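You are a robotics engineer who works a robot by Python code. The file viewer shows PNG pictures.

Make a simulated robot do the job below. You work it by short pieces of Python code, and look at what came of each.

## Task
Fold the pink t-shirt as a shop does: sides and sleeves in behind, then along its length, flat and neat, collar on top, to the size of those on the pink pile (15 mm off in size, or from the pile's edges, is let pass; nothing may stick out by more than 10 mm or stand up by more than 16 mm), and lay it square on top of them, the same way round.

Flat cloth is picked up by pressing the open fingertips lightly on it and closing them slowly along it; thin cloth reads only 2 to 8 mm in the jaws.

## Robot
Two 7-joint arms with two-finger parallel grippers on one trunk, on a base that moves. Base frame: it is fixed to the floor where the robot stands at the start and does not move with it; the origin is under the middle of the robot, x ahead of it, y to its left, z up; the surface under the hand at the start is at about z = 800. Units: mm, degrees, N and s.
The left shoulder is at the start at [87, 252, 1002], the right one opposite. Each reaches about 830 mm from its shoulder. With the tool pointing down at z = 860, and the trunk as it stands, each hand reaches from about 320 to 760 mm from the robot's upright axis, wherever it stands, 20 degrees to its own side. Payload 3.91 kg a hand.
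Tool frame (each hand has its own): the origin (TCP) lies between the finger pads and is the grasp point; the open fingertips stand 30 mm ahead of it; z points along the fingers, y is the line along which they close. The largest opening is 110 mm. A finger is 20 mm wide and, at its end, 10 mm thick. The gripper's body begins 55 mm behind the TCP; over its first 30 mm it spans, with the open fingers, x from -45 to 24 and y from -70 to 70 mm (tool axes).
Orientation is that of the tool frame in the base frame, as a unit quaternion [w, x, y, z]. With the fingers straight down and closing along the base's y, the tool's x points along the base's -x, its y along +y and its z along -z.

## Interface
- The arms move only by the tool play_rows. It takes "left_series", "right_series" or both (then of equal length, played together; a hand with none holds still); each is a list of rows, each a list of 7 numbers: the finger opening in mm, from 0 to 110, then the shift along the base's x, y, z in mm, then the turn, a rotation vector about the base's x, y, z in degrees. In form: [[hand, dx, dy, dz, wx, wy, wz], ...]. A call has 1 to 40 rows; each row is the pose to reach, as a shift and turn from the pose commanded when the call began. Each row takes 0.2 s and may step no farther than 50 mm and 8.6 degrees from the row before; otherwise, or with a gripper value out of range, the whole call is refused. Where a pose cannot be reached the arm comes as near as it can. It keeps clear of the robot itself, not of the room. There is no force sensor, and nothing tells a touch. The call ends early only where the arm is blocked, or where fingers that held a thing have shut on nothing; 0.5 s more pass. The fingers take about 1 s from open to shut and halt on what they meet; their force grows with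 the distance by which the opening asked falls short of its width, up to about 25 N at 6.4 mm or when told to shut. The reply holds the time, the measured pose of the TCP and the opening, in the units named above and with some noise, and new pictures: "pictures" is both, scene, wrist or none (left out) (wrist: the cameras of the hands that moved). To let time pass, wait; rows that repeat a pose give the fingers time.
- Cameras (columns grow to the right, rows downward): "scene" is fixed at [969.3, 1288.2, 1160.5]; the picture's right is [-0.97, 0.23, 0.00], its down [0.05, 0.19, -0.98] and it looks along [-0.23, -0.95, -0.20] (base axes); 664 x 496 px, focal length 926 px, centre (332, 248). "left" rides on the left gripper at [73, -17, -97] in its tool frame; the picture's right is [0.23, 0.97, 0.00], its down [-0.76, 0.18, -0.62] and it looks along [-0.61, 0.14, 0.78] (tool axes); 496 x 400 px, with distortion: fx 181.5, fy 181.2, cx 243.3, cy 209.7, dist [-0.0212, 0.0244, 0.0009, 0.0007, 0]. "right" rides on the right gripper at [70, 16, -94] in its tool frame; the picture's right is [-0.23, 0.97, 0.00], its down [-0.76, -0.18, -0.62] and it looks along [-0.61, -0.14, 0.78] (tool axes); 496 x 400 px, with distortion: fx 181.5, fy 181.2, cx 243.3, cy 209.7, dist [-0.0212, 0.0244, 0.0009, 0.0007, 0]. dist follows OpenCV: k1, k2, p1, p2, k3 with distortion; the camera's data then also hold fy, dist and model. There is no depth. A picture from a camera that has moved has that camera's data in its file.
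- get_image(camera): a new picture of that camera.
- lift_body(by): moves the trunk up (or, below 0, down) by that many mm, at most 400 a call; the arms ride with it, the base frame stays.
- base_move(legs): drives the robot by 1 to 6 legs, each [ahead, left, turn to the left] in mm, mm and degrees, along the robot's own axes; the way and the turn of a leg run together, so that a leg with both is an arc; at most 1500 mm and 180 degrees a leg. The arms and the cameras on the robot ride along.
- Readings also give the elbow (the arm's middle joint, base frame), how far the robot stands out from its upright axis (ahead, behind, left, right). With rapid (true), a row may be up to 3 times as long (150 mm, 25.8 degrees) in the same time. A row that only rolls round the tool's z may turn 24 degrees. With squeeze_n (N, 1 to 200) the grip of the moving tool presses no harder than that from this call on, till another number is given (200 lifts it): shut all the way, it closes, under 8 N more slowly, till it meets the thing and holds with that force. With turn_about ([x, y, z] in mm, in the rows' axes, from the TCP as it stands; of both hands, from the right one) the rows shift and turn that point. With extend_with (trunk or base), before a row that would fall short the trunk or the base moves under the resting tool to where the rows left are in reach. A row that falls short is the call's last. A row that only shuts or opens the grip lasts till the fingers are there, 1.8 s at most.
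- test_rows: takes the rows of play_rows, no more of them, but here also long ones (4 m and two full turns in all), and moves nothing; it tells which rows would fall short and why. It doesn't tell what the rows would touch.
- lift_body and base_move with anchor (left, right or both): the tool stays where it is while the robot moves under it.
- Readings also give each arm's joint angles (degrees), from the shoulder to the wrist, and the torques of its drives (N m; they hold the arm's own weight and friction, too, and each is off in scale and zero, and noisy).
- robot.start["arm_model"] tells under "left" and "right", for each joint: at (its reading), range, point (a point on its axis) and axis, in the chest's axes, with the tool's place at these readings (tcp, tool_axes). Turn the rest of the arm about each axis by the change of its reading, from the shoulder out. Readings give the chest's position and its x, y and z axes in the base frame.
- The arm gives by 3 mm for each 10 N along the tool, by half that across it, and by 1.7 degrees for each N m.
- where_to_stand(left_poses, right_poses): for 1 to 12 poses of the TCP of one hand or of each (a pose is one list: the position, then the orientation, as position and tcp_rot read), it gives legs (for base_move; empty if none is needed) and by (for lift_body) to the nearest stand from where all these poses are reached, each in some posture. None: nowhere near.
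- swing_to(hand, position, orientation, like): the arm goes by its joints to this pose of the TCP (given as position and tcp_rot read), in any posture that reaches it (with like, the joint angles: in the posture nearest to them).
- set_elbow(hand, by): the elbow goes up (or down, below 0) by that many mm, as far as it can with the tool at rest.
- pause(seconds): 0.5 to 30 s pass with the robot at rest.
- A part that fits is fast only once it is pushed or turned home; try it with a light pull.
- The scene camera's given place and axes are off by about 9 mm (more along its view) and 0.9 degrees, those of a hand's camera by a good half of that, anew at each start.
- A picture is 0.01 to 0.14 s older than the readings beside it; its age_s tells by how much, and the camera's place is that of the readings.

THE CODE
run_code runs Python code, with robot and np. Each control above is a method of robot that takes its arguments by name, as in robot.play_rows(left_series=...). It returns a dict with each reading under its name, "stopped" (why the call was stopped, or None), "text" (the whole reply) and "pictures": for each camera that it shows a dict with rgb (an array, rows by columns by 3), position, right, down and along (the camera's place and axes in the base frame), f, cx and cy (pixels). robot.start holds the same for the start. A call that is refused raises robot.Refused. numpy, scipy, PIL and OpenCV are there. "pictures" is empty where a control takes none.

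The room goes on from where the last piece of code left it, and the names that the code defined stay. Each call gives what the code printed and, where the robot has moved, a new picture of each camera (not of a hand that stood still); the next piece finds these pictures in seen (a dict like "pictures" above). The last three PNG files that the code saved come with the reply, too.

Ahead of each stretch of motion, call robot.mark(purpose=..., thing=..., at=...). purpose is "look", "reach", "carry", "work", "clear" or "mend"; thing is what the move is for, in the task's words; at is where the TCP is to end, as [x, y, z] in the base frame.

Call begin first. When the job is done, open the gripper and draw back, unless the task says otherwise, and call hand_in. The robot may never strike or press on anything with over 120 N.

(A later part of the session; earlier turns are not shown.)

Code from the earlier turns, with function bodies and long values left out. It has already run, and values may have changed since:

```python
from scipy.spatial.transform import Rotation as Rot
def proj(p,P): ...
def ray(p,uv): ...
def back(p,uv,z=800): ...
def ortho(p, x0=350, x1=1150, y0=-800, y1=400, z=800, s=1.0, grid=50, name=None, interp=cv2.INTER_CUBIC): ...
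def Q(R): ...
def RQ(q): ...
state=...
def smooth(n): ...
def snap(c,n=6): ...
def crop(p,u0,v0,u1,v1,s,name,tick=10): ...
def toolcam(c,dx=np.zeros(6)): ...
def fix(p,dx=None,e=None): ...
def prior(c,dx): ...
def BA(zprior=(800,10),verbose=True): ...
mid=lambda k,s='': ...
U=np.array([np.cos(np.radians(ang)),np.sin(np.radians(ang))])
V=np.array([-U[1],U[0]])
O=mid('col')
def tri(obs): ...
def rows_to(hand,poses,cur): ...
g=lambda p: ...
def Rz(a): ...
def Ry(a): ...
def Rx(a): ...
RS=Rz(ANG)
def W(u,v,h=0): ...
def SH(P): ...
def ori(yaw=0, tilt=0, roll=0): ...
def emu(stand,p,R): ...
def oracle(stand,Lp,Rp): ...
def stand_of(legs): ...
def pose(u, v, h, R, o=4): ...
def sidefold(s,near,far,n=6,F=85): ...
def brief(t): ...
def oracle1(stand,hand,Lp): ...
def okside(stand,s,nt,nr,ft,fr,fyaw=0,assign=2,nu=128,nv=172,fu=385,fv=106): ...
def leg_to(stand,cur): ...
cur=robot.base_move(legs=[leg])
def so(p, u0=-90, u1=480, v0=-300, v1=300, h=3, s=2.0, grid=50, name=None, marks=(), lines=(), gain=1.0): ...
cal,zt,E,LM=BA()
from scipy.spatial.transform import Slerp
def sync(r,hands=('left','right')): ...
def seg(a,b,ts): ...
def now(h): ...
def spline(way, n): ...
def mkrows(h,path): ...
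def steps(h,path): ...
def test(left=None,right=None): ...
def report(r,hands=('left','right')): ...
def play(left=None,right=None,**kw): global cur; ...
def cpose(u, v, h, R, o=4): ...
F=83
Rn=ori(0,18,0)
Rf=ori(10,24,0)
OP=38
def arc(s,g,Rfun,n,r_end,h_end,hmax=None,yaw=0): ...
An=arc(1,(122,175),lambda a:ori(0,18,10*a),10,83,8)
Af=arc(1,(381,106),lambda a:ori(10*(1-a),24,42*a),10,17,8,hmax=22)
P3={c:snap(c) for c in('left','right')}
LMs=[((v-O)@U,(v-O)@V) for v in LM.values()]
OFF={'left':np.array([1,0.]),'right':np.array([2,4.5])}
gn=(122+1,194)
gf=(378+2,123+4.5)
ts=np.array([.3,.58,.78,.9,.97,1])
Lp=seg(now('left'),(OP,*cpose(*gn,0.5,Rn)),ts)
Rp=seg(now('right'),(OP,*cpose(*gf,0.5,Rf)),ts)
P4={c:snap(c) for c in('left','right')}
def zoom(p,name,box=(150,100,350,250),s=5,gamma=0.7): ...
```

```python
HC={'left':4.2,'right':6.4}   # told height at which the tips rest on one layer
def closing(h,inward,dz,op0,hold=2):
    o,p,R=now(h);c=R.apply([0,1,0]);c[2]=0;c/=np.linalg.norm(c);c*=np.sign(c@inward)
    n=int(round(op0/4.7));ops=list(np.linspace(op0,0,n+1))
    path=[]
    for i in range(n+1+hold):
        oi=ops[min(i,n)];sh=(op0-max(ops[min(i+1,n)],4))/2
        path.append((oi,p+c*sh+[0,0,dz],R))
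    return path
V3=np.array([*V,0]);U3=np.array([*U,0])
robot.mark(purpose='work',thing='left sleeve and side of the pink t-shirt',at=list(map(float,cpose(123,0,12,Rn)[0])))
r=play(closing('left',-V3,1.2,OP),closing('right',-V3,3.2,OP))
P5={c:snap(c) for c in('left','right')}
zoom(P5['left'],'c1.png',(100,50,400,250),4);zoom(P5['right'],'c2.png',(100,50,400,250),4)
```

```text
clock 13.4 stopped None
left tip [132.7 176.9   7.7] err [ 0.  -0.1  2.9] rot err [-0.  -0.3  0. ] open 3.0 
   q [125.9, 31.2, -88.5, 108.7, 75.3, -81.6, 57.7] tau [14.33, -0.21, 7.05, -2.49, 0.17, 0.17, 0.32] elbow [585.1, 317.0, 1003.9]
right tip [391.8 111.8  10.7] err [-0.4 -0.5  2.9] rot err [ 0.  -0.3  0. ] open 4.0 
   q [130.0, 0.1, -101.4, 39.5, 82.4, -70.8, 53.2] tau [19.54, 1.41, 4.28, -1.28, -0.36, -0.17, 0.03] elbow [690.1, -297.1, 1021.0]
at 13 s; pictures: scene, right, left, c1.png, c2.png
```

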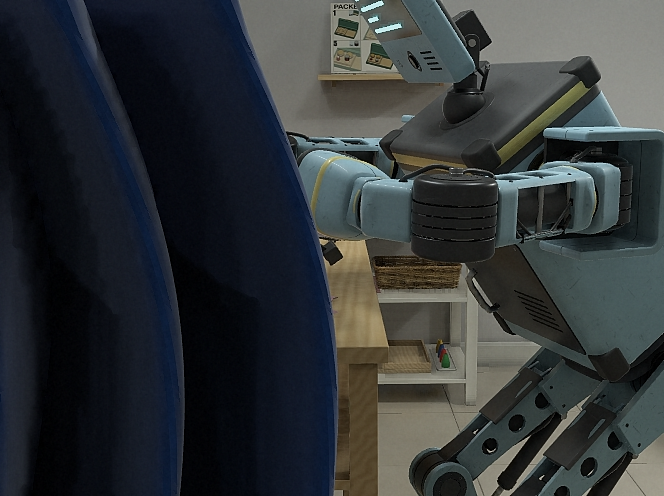

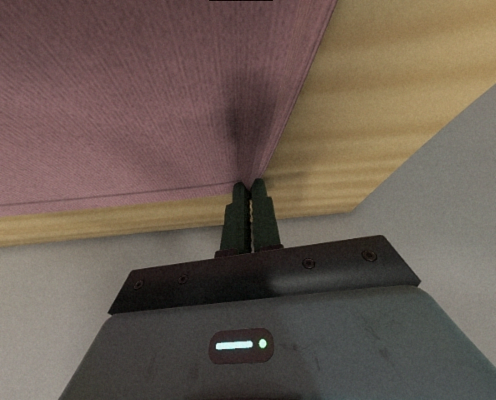

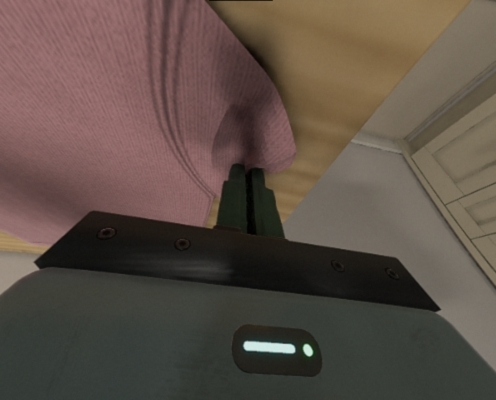

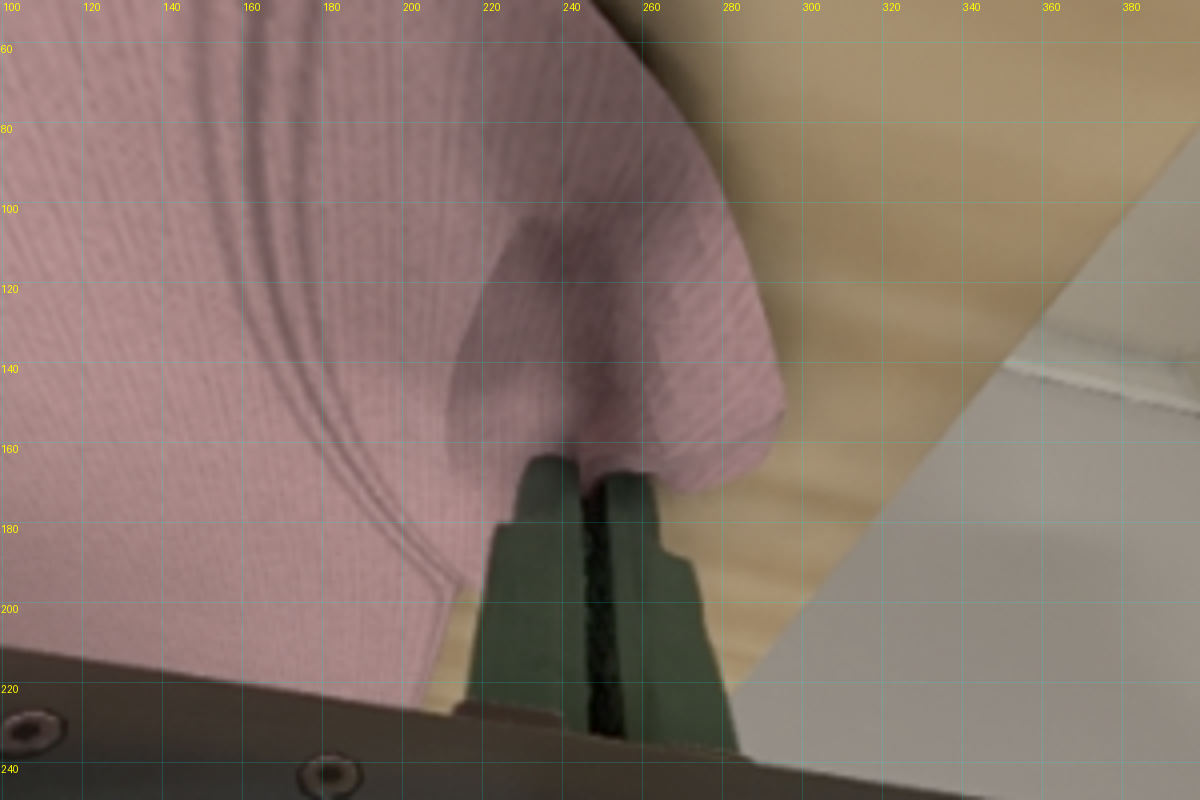

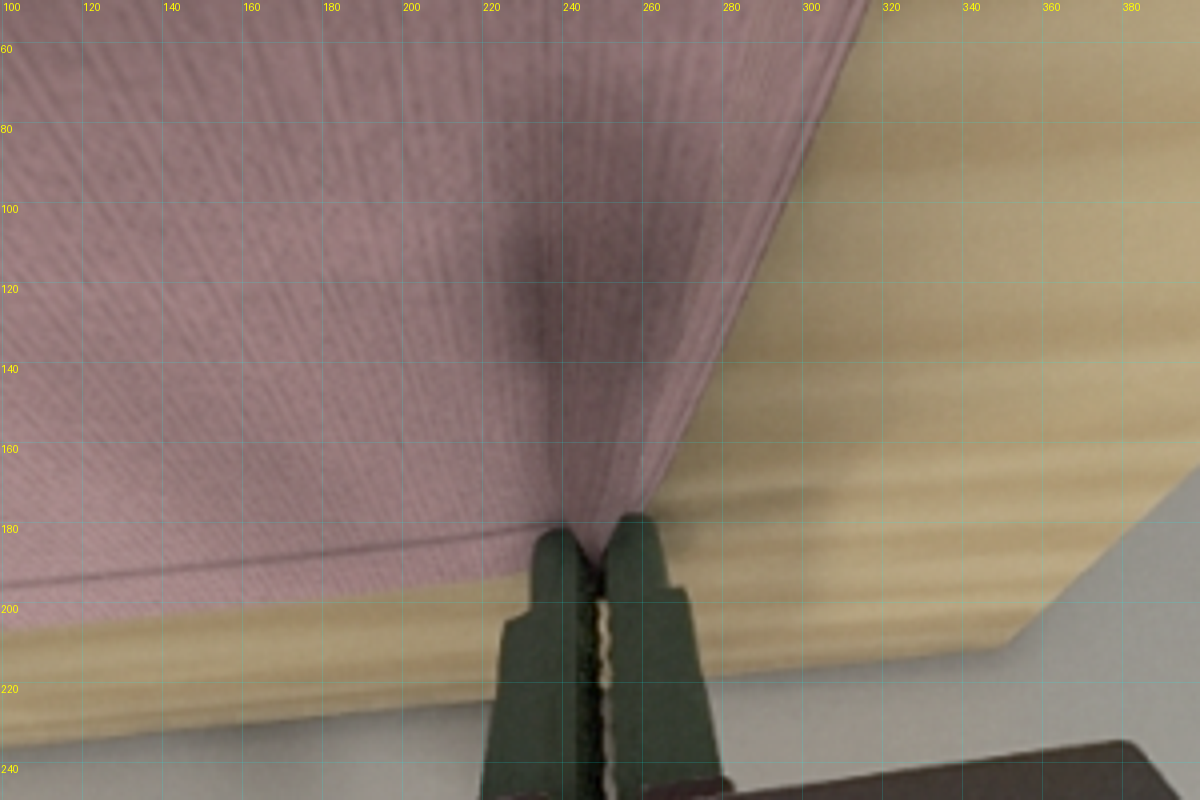

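```python
def wp(h,u,v,ht,R,o=0): return (o,*cpose(u+OFF[h][0],v+OFF[h][1],ht+HC[h],R))
Lp=spline([now('left'),wp('left',122,160,26,ori(0,18,1)),wp('left',122,125,62,ori(0,18,3)),wp('left',122,80,82,ori(0,18,6))],8)
Rp=spline([now('right'),wp('right',381,100,13,ori(9,24,6)),wp('right',381,84,28,ori(6,24,17)),wp('right',381,64,36,ori(3,24,30))],8)
print(test(Lp,Rp))
r=play(Lp,Rp)
P6={c:snap(c) for c in('left','right')}
zoom(P6['left'],'c1.png',(0,0,496,270),2);zoom(P6['right'],'c2.png',(0,0,496,270),2)
```

```text
every row is in reach
clock 15.6 stopped None
left tip [133.2  79.4  90. ] err [ 0.8 -0.3 -0.2] rot err [-0.3  0.3  0.1] open 3.0 
   q [135.7, 13.3, -85.0, 102.3, 82.5, -93.5, 66.9] tau [16.55, 0.79, 9.34, -3.76, -0.32, 0.26, 0.27] elbow [621.9, 221.0, 1062.0]
right tip [392.4  66.4  51.1] err [ 0.1 -0.5  0.4] rot err [ 0.1 -0.1 -0. ] open 3.6 
   q [131.2, 27.8, -96.5, 74.1, 82.0, -50.9, 75.4] tau [20.35, 0.57, 8.86, -0.28, -0.28, 0.44, 0.07] elbow [683.0, -456.8, 1028.1]
at 16 s; pictures: scene, right, left, c1.png, c2.png
```

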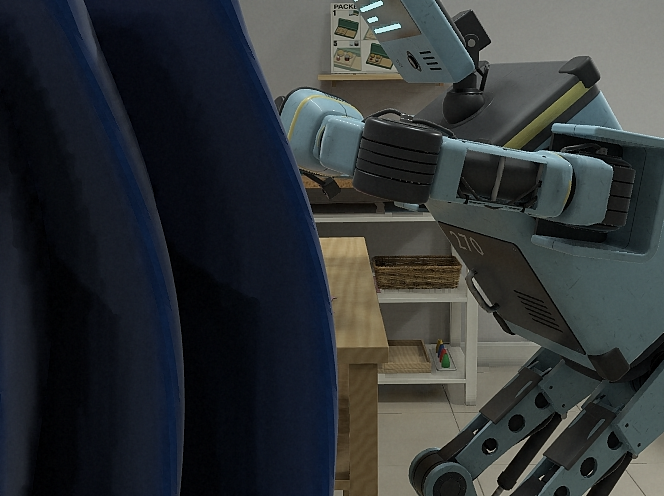

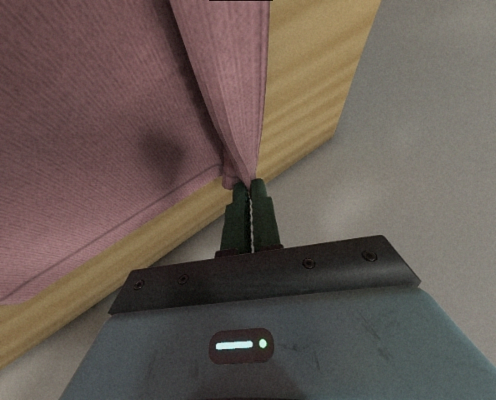

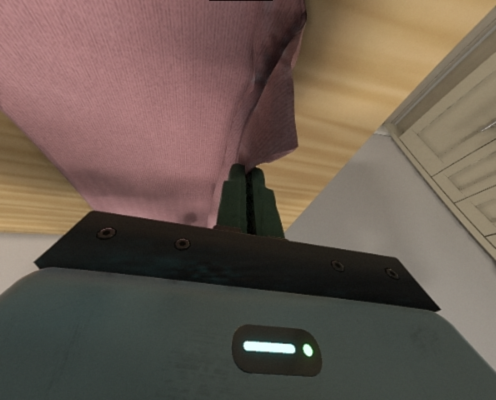

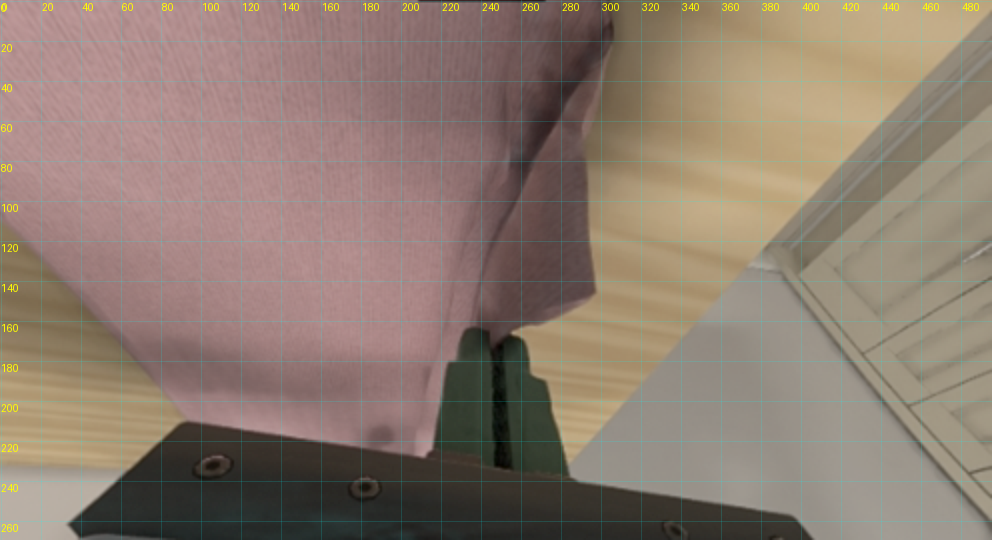

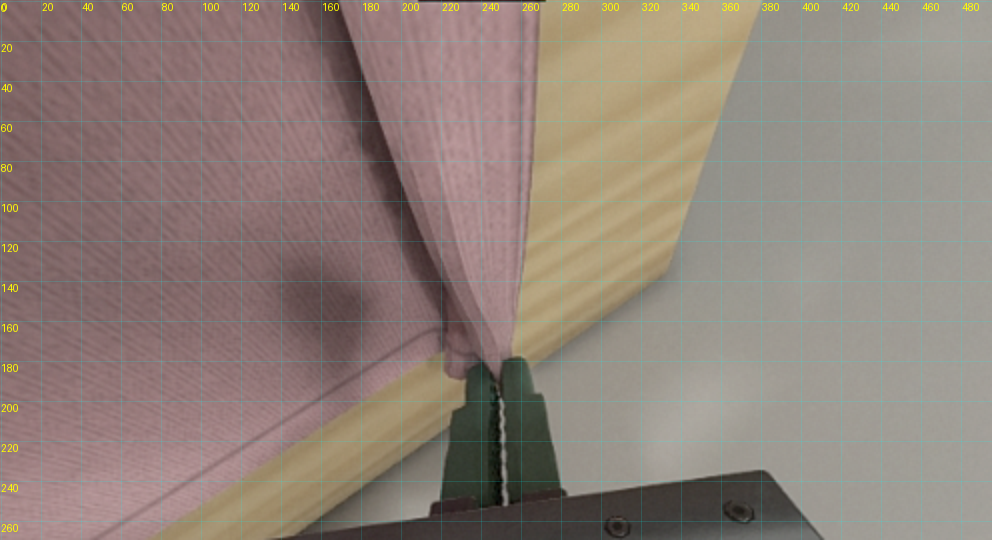

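```python
Lp=spline([now('left'),wp('left',122,45,64,ori(0,18,9)),wp('left',122,15,38,ori(0,18,12)),wp('left',122,-4,10,ori(0,18,14))],8)
Rp=spline([now('right'),wp('right',381,53,30,ori(0,24,40)),wp('right',381,55,18,ori(0,24,43)),wp('right',381,63,7,ori(0,24,43))],8)
t=test(Lp,Rp);print(t)
if t.startswith('every'):
    r=play(Lp,Rp)
    P7={c:snap(c) for c in('left','right')}
    zoom(P7['left'],'c1.png',(0,0,496,270),2);zoom(P7['right'],'c2.png',(0,0,496,270),2)
    so(fix(P7['left']),name='c3.png',marks=LMs,s=2,u0=0,u1=450,v0=-250,v1=250,h=8,grid=20,gain=1.3)
```

```text
every row is in reach
clock 17.9 stopped None
left tip [132.5  -4.6  19. ] err [ 0.   0.3 -0.4] rot err [-0.3 -0.1 -0.1] open 3.0 
   q [132.4, -4.3, -93.5, 94.3, 75.7, -94.5, 75.0] tau [15.5, 0.97, 9.22, -3.09, -0.19, 0.05, 0.34] elbow [636.0, 120.3, 1039.0]
right tip [392.   64.6  22.4] err [-0.1 -0.1 -0.1] rot err [ 0.   0.1 -0. ] open 3.6 
   q [123.8, 33.3, -93.4, 78.7, 78.2, -38.3, 81.7] tau [20.14, 1.41, 8.56, 0.43, -0.21, 0.43, 0.07] elbow [674.1, -486.9, 991.1]
at 20 s; pictures: scene, right, left, c1.png, c2.png, c3.png
```

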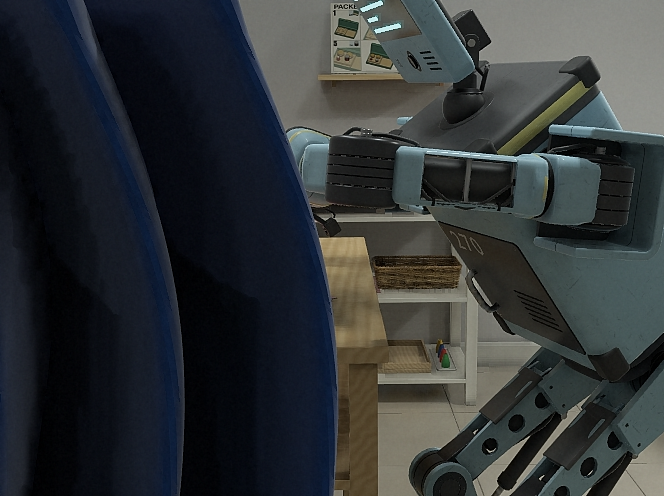

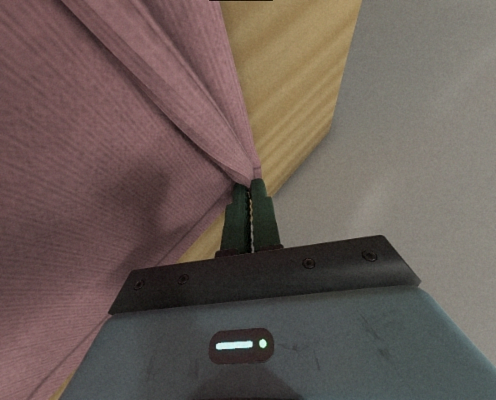

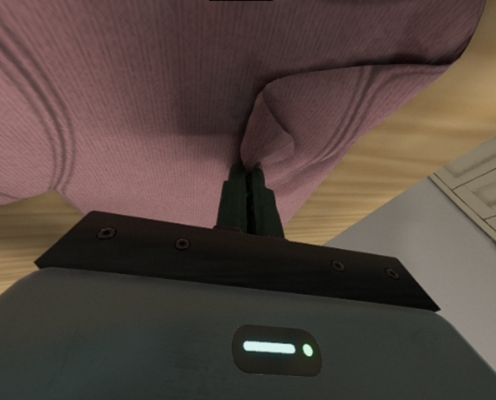

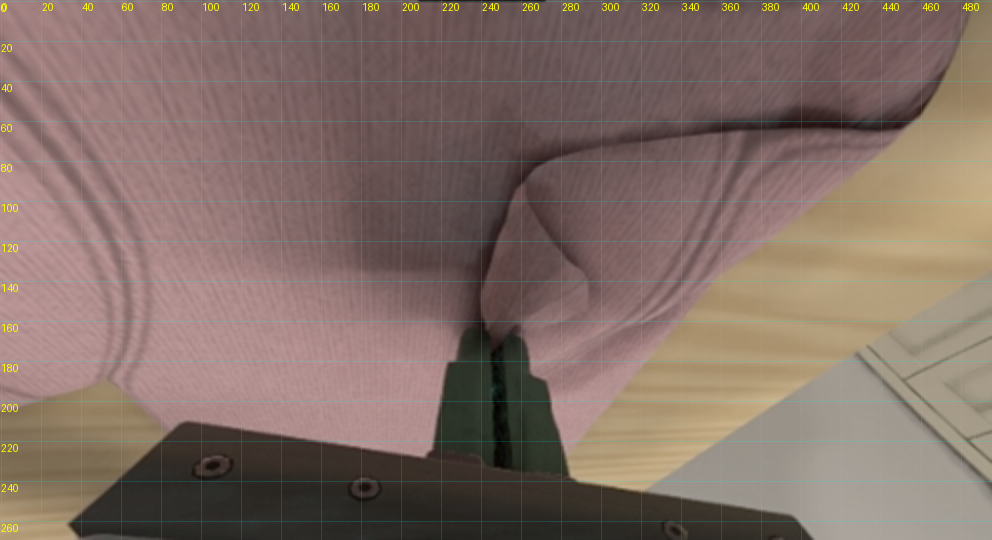

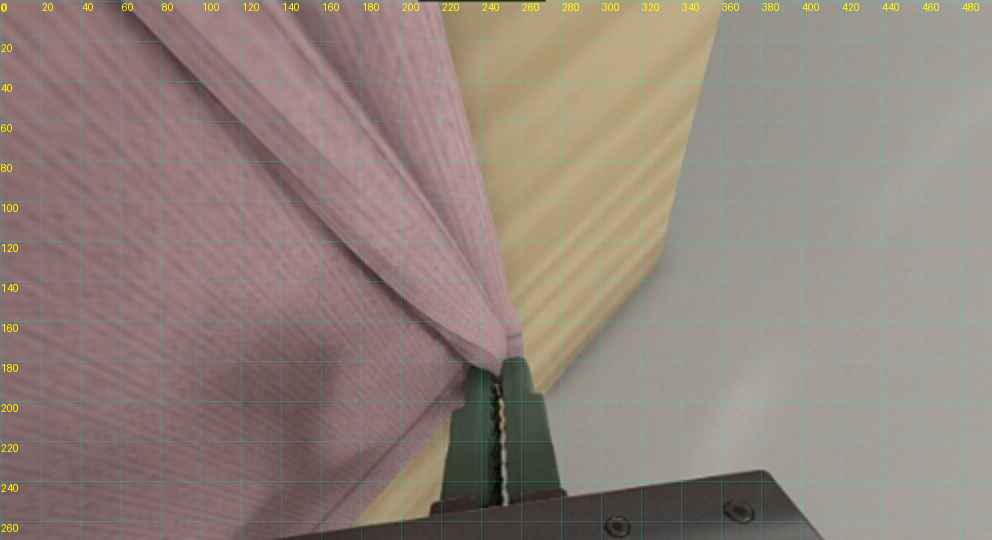

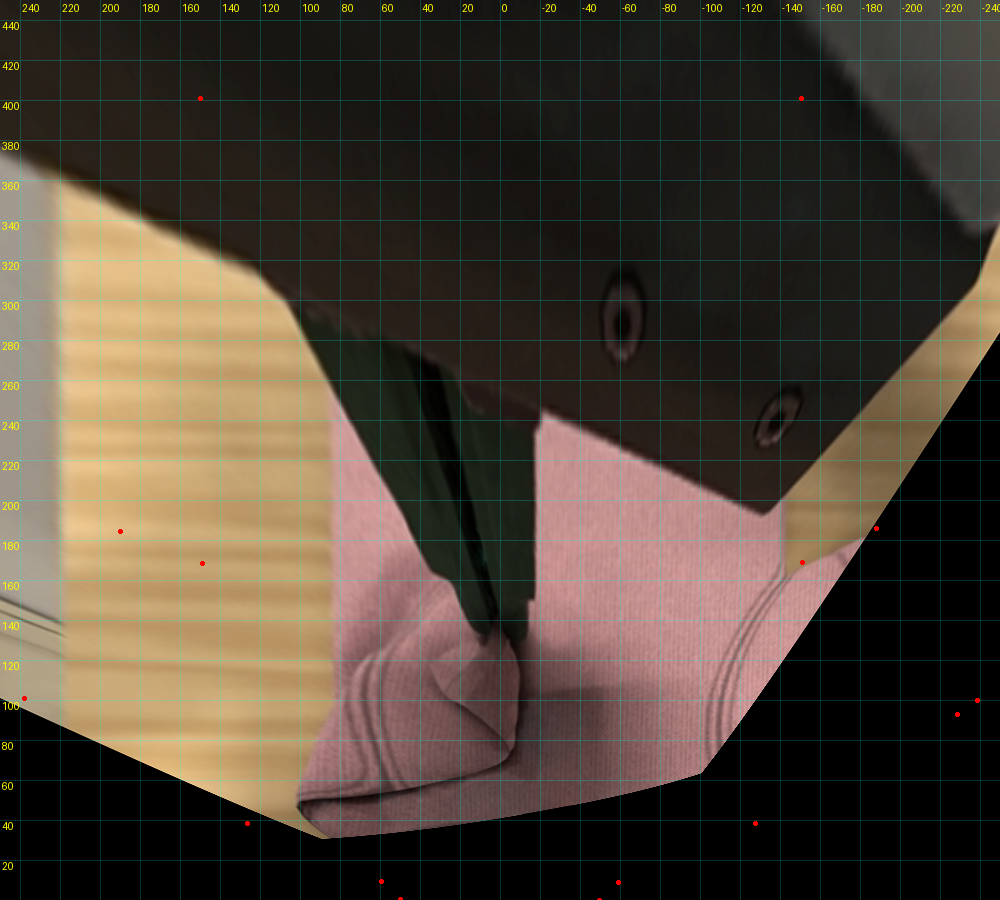

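```python
so(fix(P7['right']),name='c1.png',marks=LMs,s=3,u0=250,u1=500,v0=-80,v1=260,h=8,grid=20,gain=1.3)
so(fix(P7['right']),name='c2.png',marks=LMs,s=3,u0=250,u1=500,v0=-80,v1=260,h=4,grid=20,gain=1.3)
print(SH(fix(P7['right'])['position']),SH(fix(P7['left'])['position']))
```

```text
[263.54974261  15.29016793  98.8936611 ] [ 29.27701998 -43.44193055 112.43742585]
at 20 s; pictures: c1.png, c2.png
```

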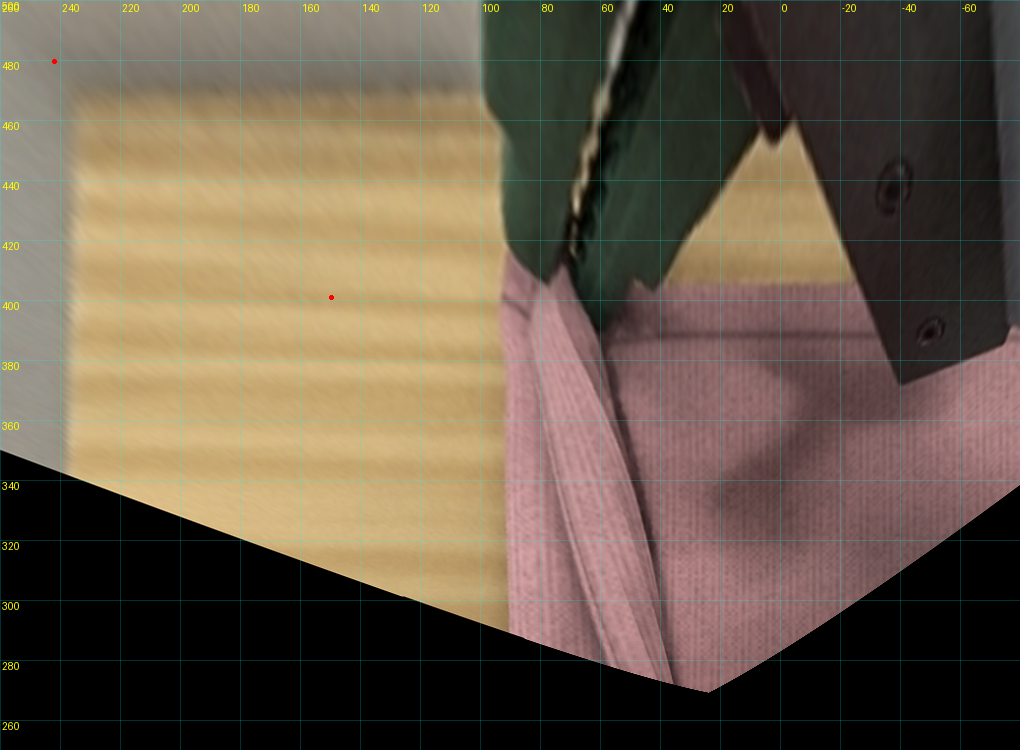

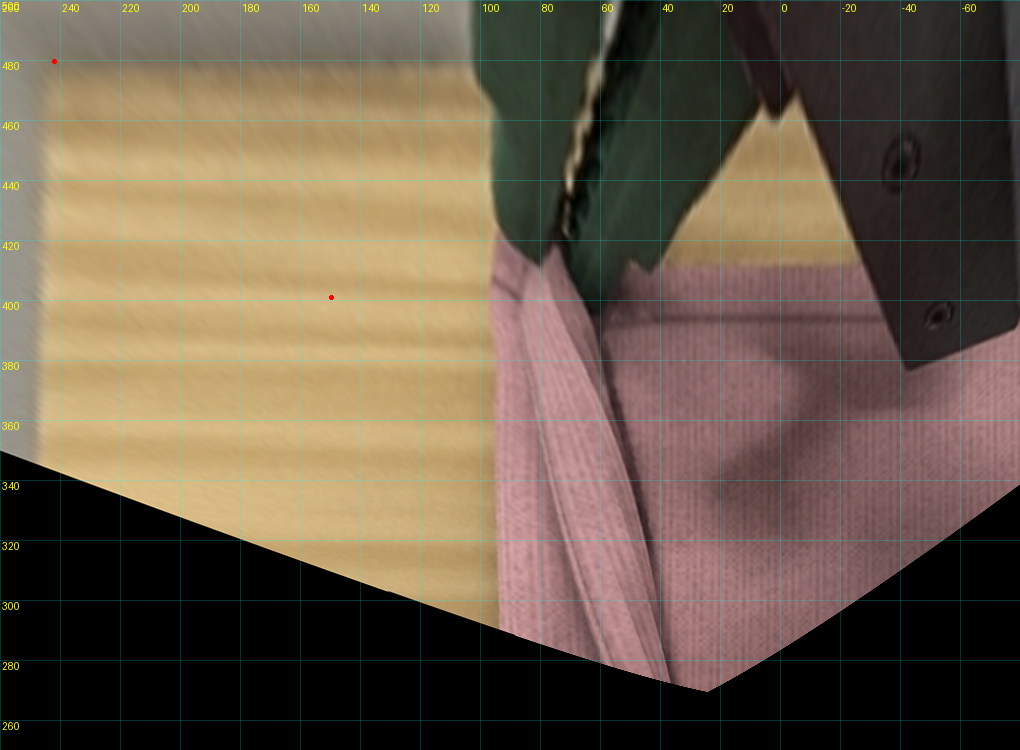

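```python
robot.mark(purpose='clear',thing='left side of the pink t-shirt',at=list(map(float,wp('left',122,-20,12,ori(0,18,10))[1])))
def wpo(h,u,v,ht,R,o): return (o,*cpose(u+OFF[h][0],v+OFF[h][1],ht+HC[h],R,o))
Lp=seg(now('left'),wpo('left',122,-15,9,ori(0,18,8),22),[.3,.6,.85,1]);Rp=seg(now('right'),wpo('right',381,52,7,ori(0,24,34),22),[.3,.6,.85,1])
t=test(Lp,Rp);print(t)
if t.startswith('every'):
    r=play(Lp,Rp)
    P8={c:snap(c) for c in('left','right')}
    zoom(P8['left'],'c1.png',(100,0,496,270),3);zoom(P8['right'],'c2.png',(0,0,396,270),3)
```

```text
every row is in reach
clock 21.1 stopped None
left tip [133.  -15.6  19.4] err [ 0.3 -0.2  0.6] rot err [-0.  -0.2 -0.2] open 22.1 
   q [131.6, -2.7, -92.0, 95.3, 76.2, -90.6, 76.0] tau [15.82, 1.14, 9.09, -3.28, -0.39, 0.14, 0.3] elbow [637.0, 128.9, 1035.1]
right tip [392.1  54.   26.7] err [-0.2 -0.2 -0.2] rot err [ 0.1 -0.1 -0. ] open 21.4 
   q [128.4, 31.1, -96.8, 77.2, 79.8, -46.2, 80.0] tau [20.86, 0.31, 8.41, -0.55, -0.25, 0.31, 0.02] elbow [677.9, -475.1, 1012.1]
at 21 s; pictures: scene, right, left, c1.png, c2.png
```

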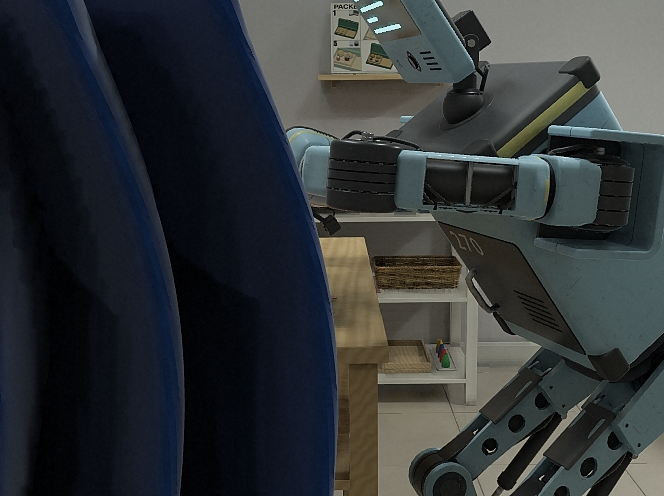

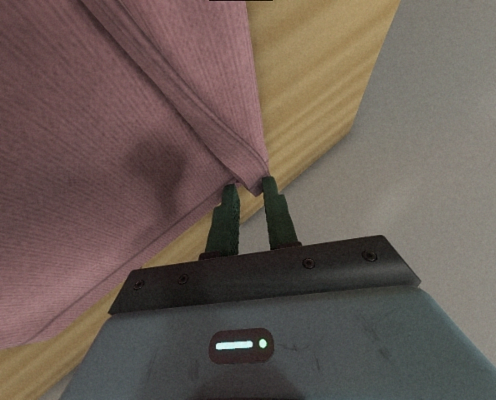

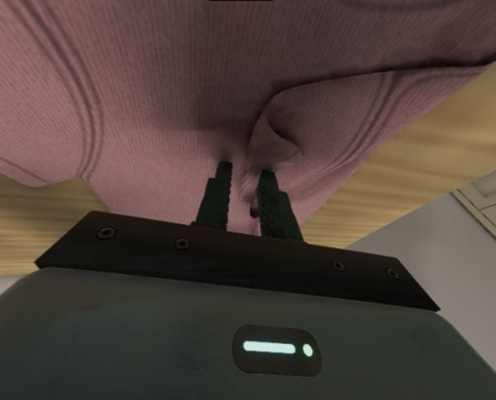

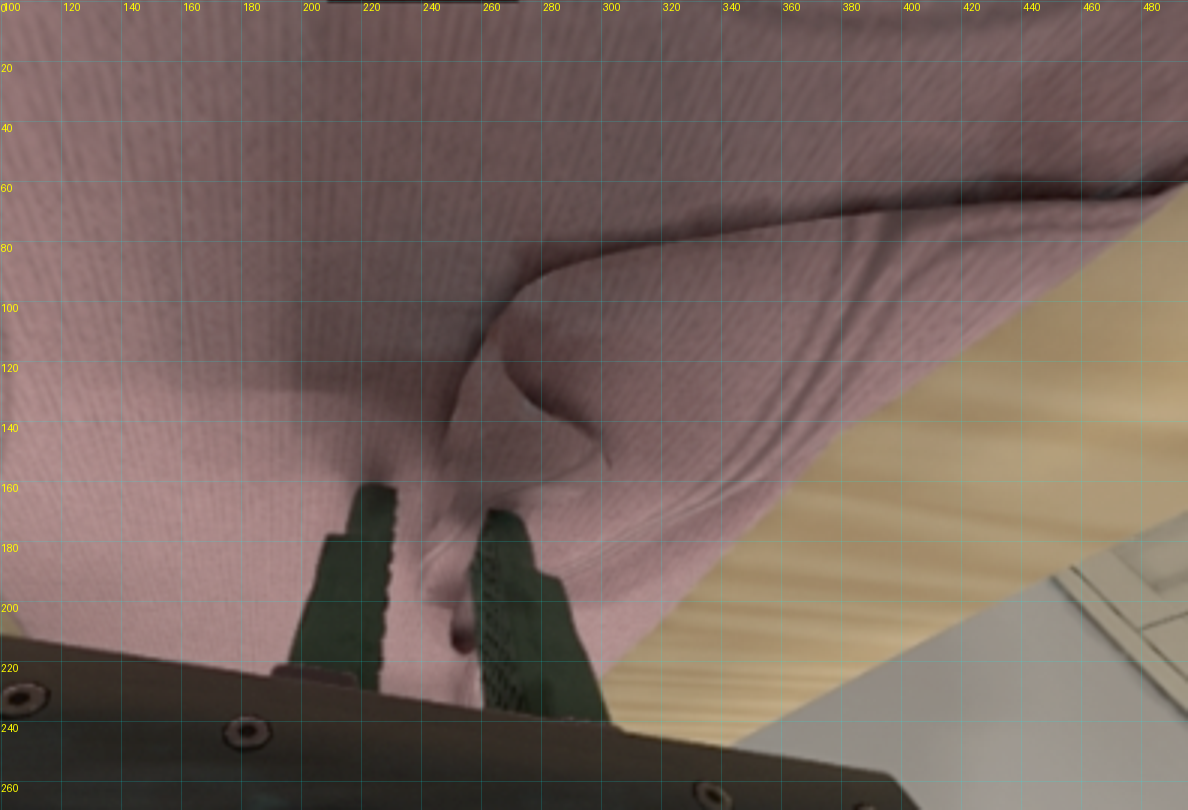

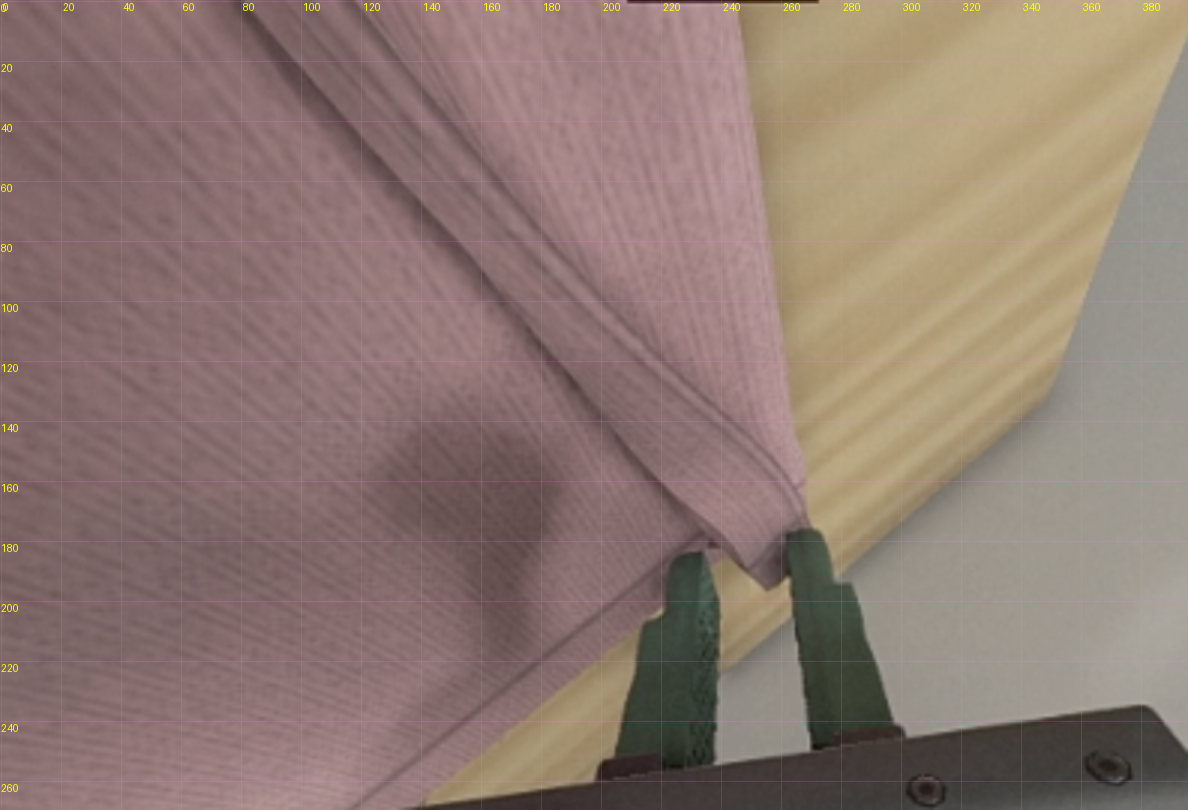

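```python
Lp=spline([now('left'),wpo('left',120,-40,8,ori(0,20,0),22),wpo('left',118,-66,8,ori(0,22,-8),22)],7)
Rp=spline([now('right'),wpo('right',381,30,4,ori(0,24,24),22),wpo('right',381,4,3,ori(0,24,16),22)],7)
t=test(Lp,Rp);print(t)
if t.startswith('every'):
    r=play(Lp,Rp)
    P9={c:snap(c) for c in('left','right')}
    zoom(P9['left'],'c1.png',(100,0,496,270),3);zoom(P9['right'],'c2.png',(0,0,396,270),3)
```

```text
every row is in reach
clock 23.2 stopped None
left tip [129.1 -66.   18.7] err [ 0.8 -0.7  0.3] rot err [-0.1  0.2 -0. ] open 22.1 
   q [126.1, -0.6, -87.8, 100.3, 70.4, -80.9, 83.0] tau [16.31, -0.34, 9.7, -3.05, -0.29, 0.32, 0.27] elbow [637.9, 141.2, 1005.1]
right tip [392.9   6.6  18.7] err [ 0.6 -0.9  0.5] rot err [-0.1  0.   0.2] open 21.4 
   q [132.6, 29.1, -100.7, 75.5, 79.9, -61.6, 74.9] tau [20.1, 0.7, 8.09, -0.45, -0.41, 0.11, 0.09] elbow [681.0, -463.9, 1033.0]
at 23 s; pictures: scene, right, left, c1.png, c2.png
```

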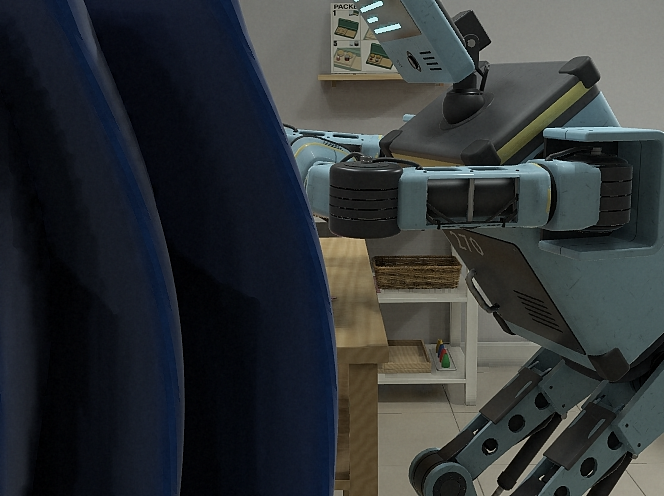

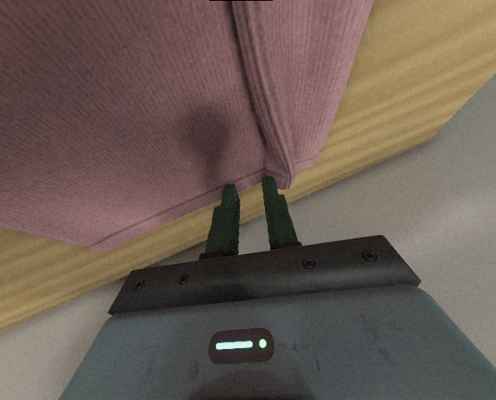

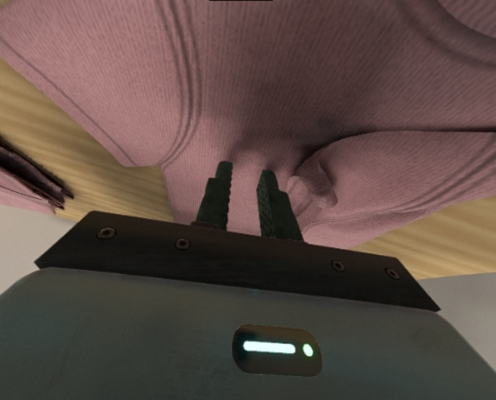

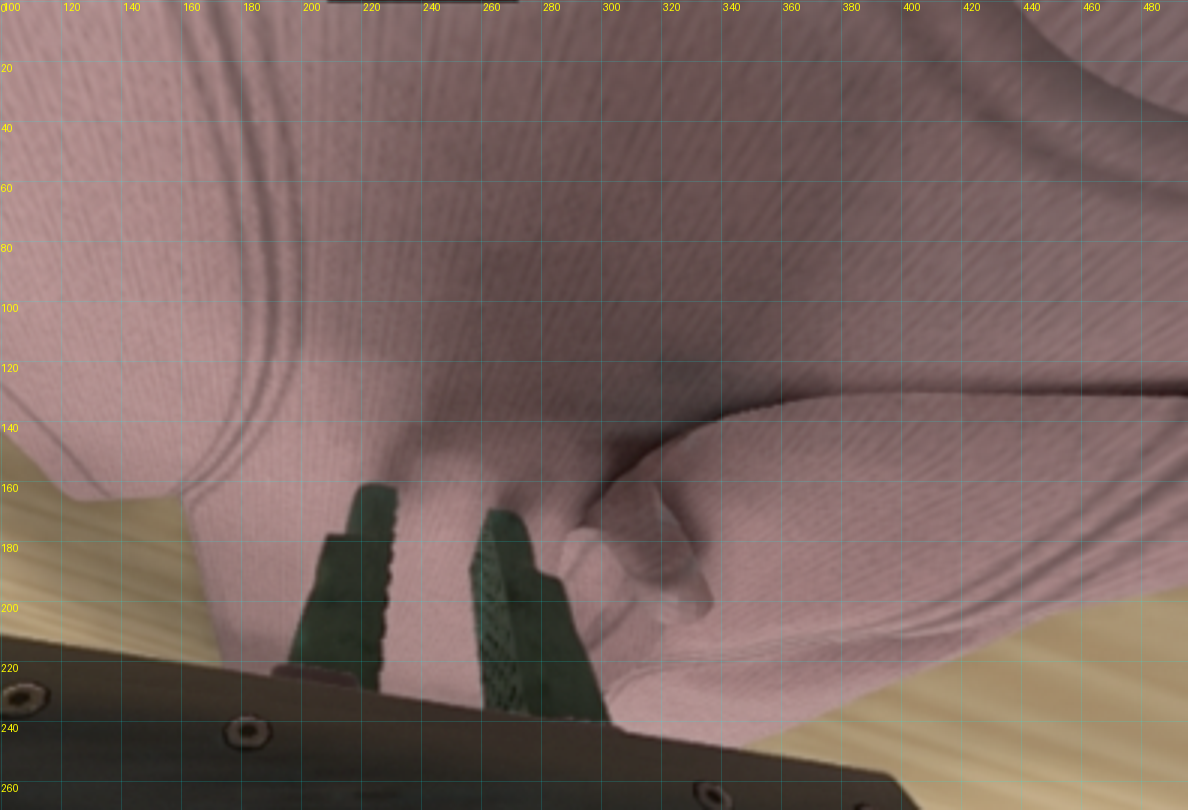

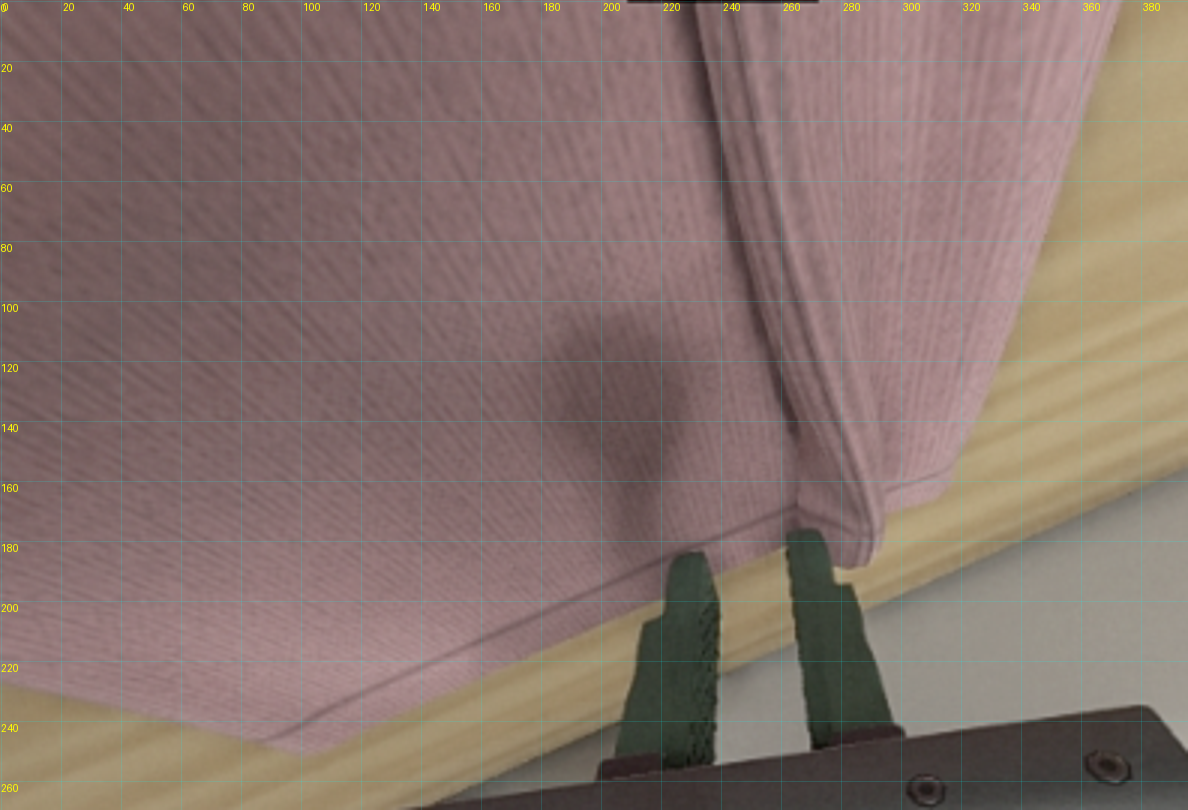

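```python
robot.mark(purpose='clear',thing='left side of the pink t-shirt',at=list(map(float,pose(110,200,230,ori(15,5,0))[0])))
Lp=spline([now('left'),wpo('left',112,-55,60,ori(0,20,-6),26),(38,*pose(110,200,230,ori(15,5,0)))],12)
Rp=spline([now('right'),wpo('right',360,-5,60,ori(0,22,10),26),(38,*pose(150,-70,230,ori(15,3,0)))],12)
t=test(Lp,Rp);print(t,steps('left',Lp),steps('right',Rp))
if t.startswith('every'):
    r=play(Lp,Rp)
    P10={c:snap(c) for c in('left','right')}
    so(fix(P10['left']),name='c1.png',marks=LMs,s=2.2,u0=-20,u1=440,v0=-260,v1=180,h=8,grid=20,gain=1.2)
    so(fix(P10['right']),name='c2.png',marks=LMs,s=2.2,u0=-20,u1=440,v0=-260,v1=180,h=8,grid=20,gain=1.2)
```

```text
every row is in reach (np.float64(38.11696062590082), np.float64(2.616705121053047)) (np.float64(34.61167907832671), np.float64(3.4201064695380916))
clock 26.0 stopped None
left tip [110.  199.9 231. ] err [-0.   0.1  0.1] rot err [-0.4 -0.  -0.1] open 37.0 
   q [148.1, 24.5, -79.3, 85.3, 105.7, -107.9, 59.1] tau [17.56, -0.61, 8.17, -4.52, -0.21, 0.16, 0.38] elbow [578.0, 280.1, 1127.1]
right tip [150.3 -70.7 230.4] err [-0.1 -0.7 -0.2] rot err [-0.  -0.3 -0.2] open 36.6 
   q [158.1, 35.3, -89.2, 99.8, 116.8, -103.1, 73.7] tau [14.41, -1.22, 7.18, -3.13, -0.06, -0.33, 0.01] elbow [625.1, -502.9, 1156.9]
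at 26 s; pictures: scene, right, left, c1.png, c2.png
```

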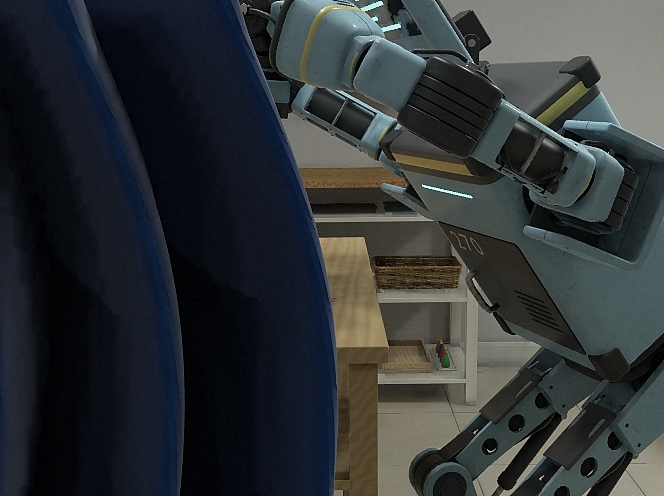

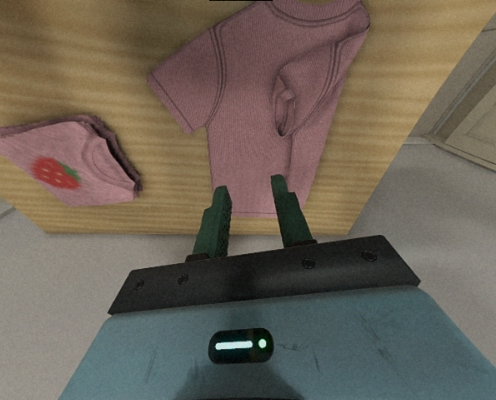

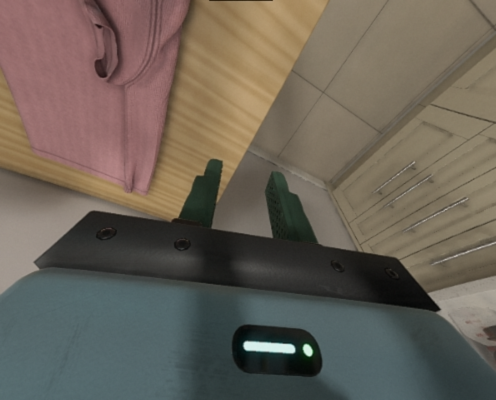

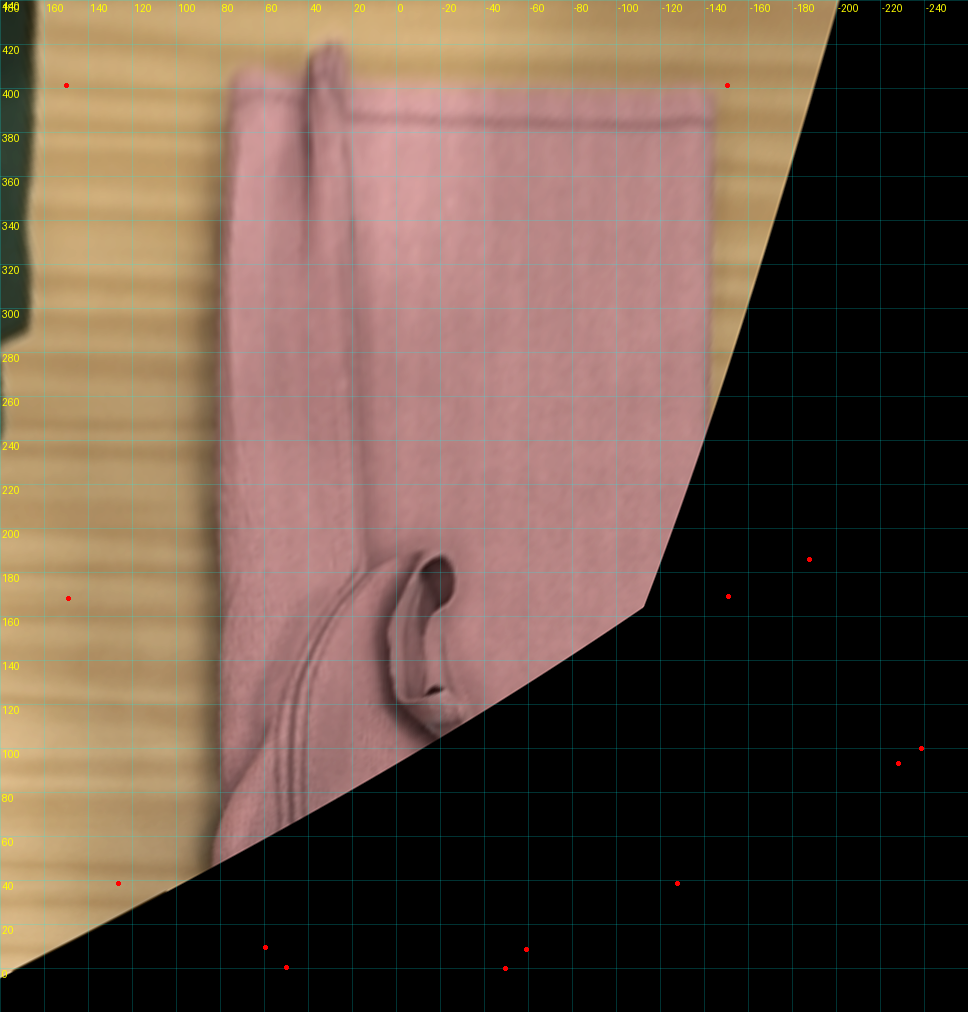

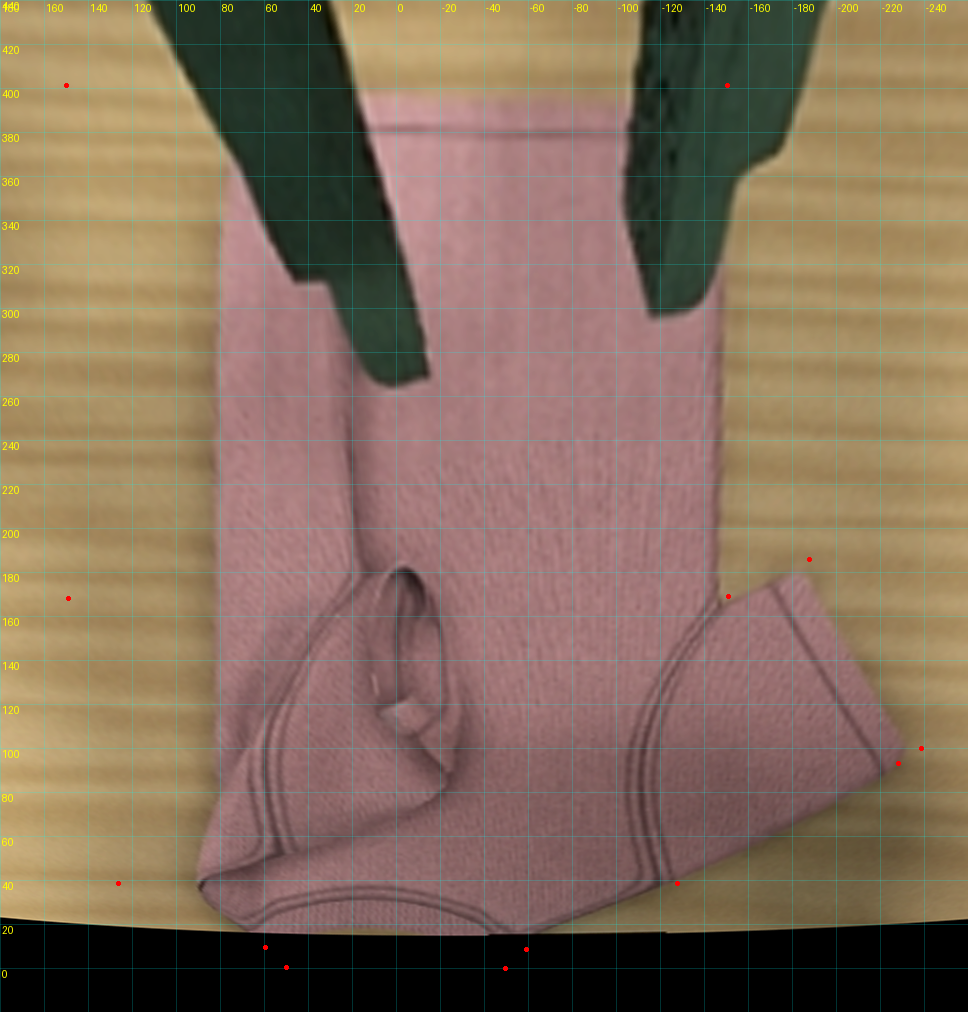

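```python
def unortho(p,u,v,h): return proj(p,W(u,v,h))
def tri2(pa,a,pb,b,h=8):
    X,res=tri([(pa,unortho(pa,*a,h)),(pb,unortho(pb,*b,h))]);return SH(X).round(1),np.abs(res).max()
A_,B_=fix(P10['left']),fix(P10['right'])
print(SH(A_['position']),SH(B_['position']))
print('cuff low corner',tri2(A_,(188,-18),B_,(182,-3)))
print('armpit',tri2(A_,(180,15),B_,(177,19)))
print('crumple',tri2(A_,(122,-10),B_,(121,2)))
print('seam',tri2(A_,(100,48),B_,(100,60)))
zoom(P10['left'],'c1.png',(60,0,200,110),8,0.8);zoom(P10['right'],'c2.png',(250,0,380,160),7,0.8);zoom(P10['left'],'c3.png',(90,120,180,210),9,0.8)
```

```text
[ 38.73754312 165.20183561 351.93007956] [ 60.1518407  -76.69469845 358.47638604]
cuff low corner (array([176.9,  -7. ,  28.5]), np.float64(1.6))
armpit (array([176.3,  17.6,  13.9]), np.float64(0.9))
crumple (array([118.1,  -1.6,  24.3]), np.float64(0.1))
seam (array([97.6, 53.5, 24.3]), np.float64(0.5))
at 26 s; pictures: c1.png, c2.png, c3.png
```

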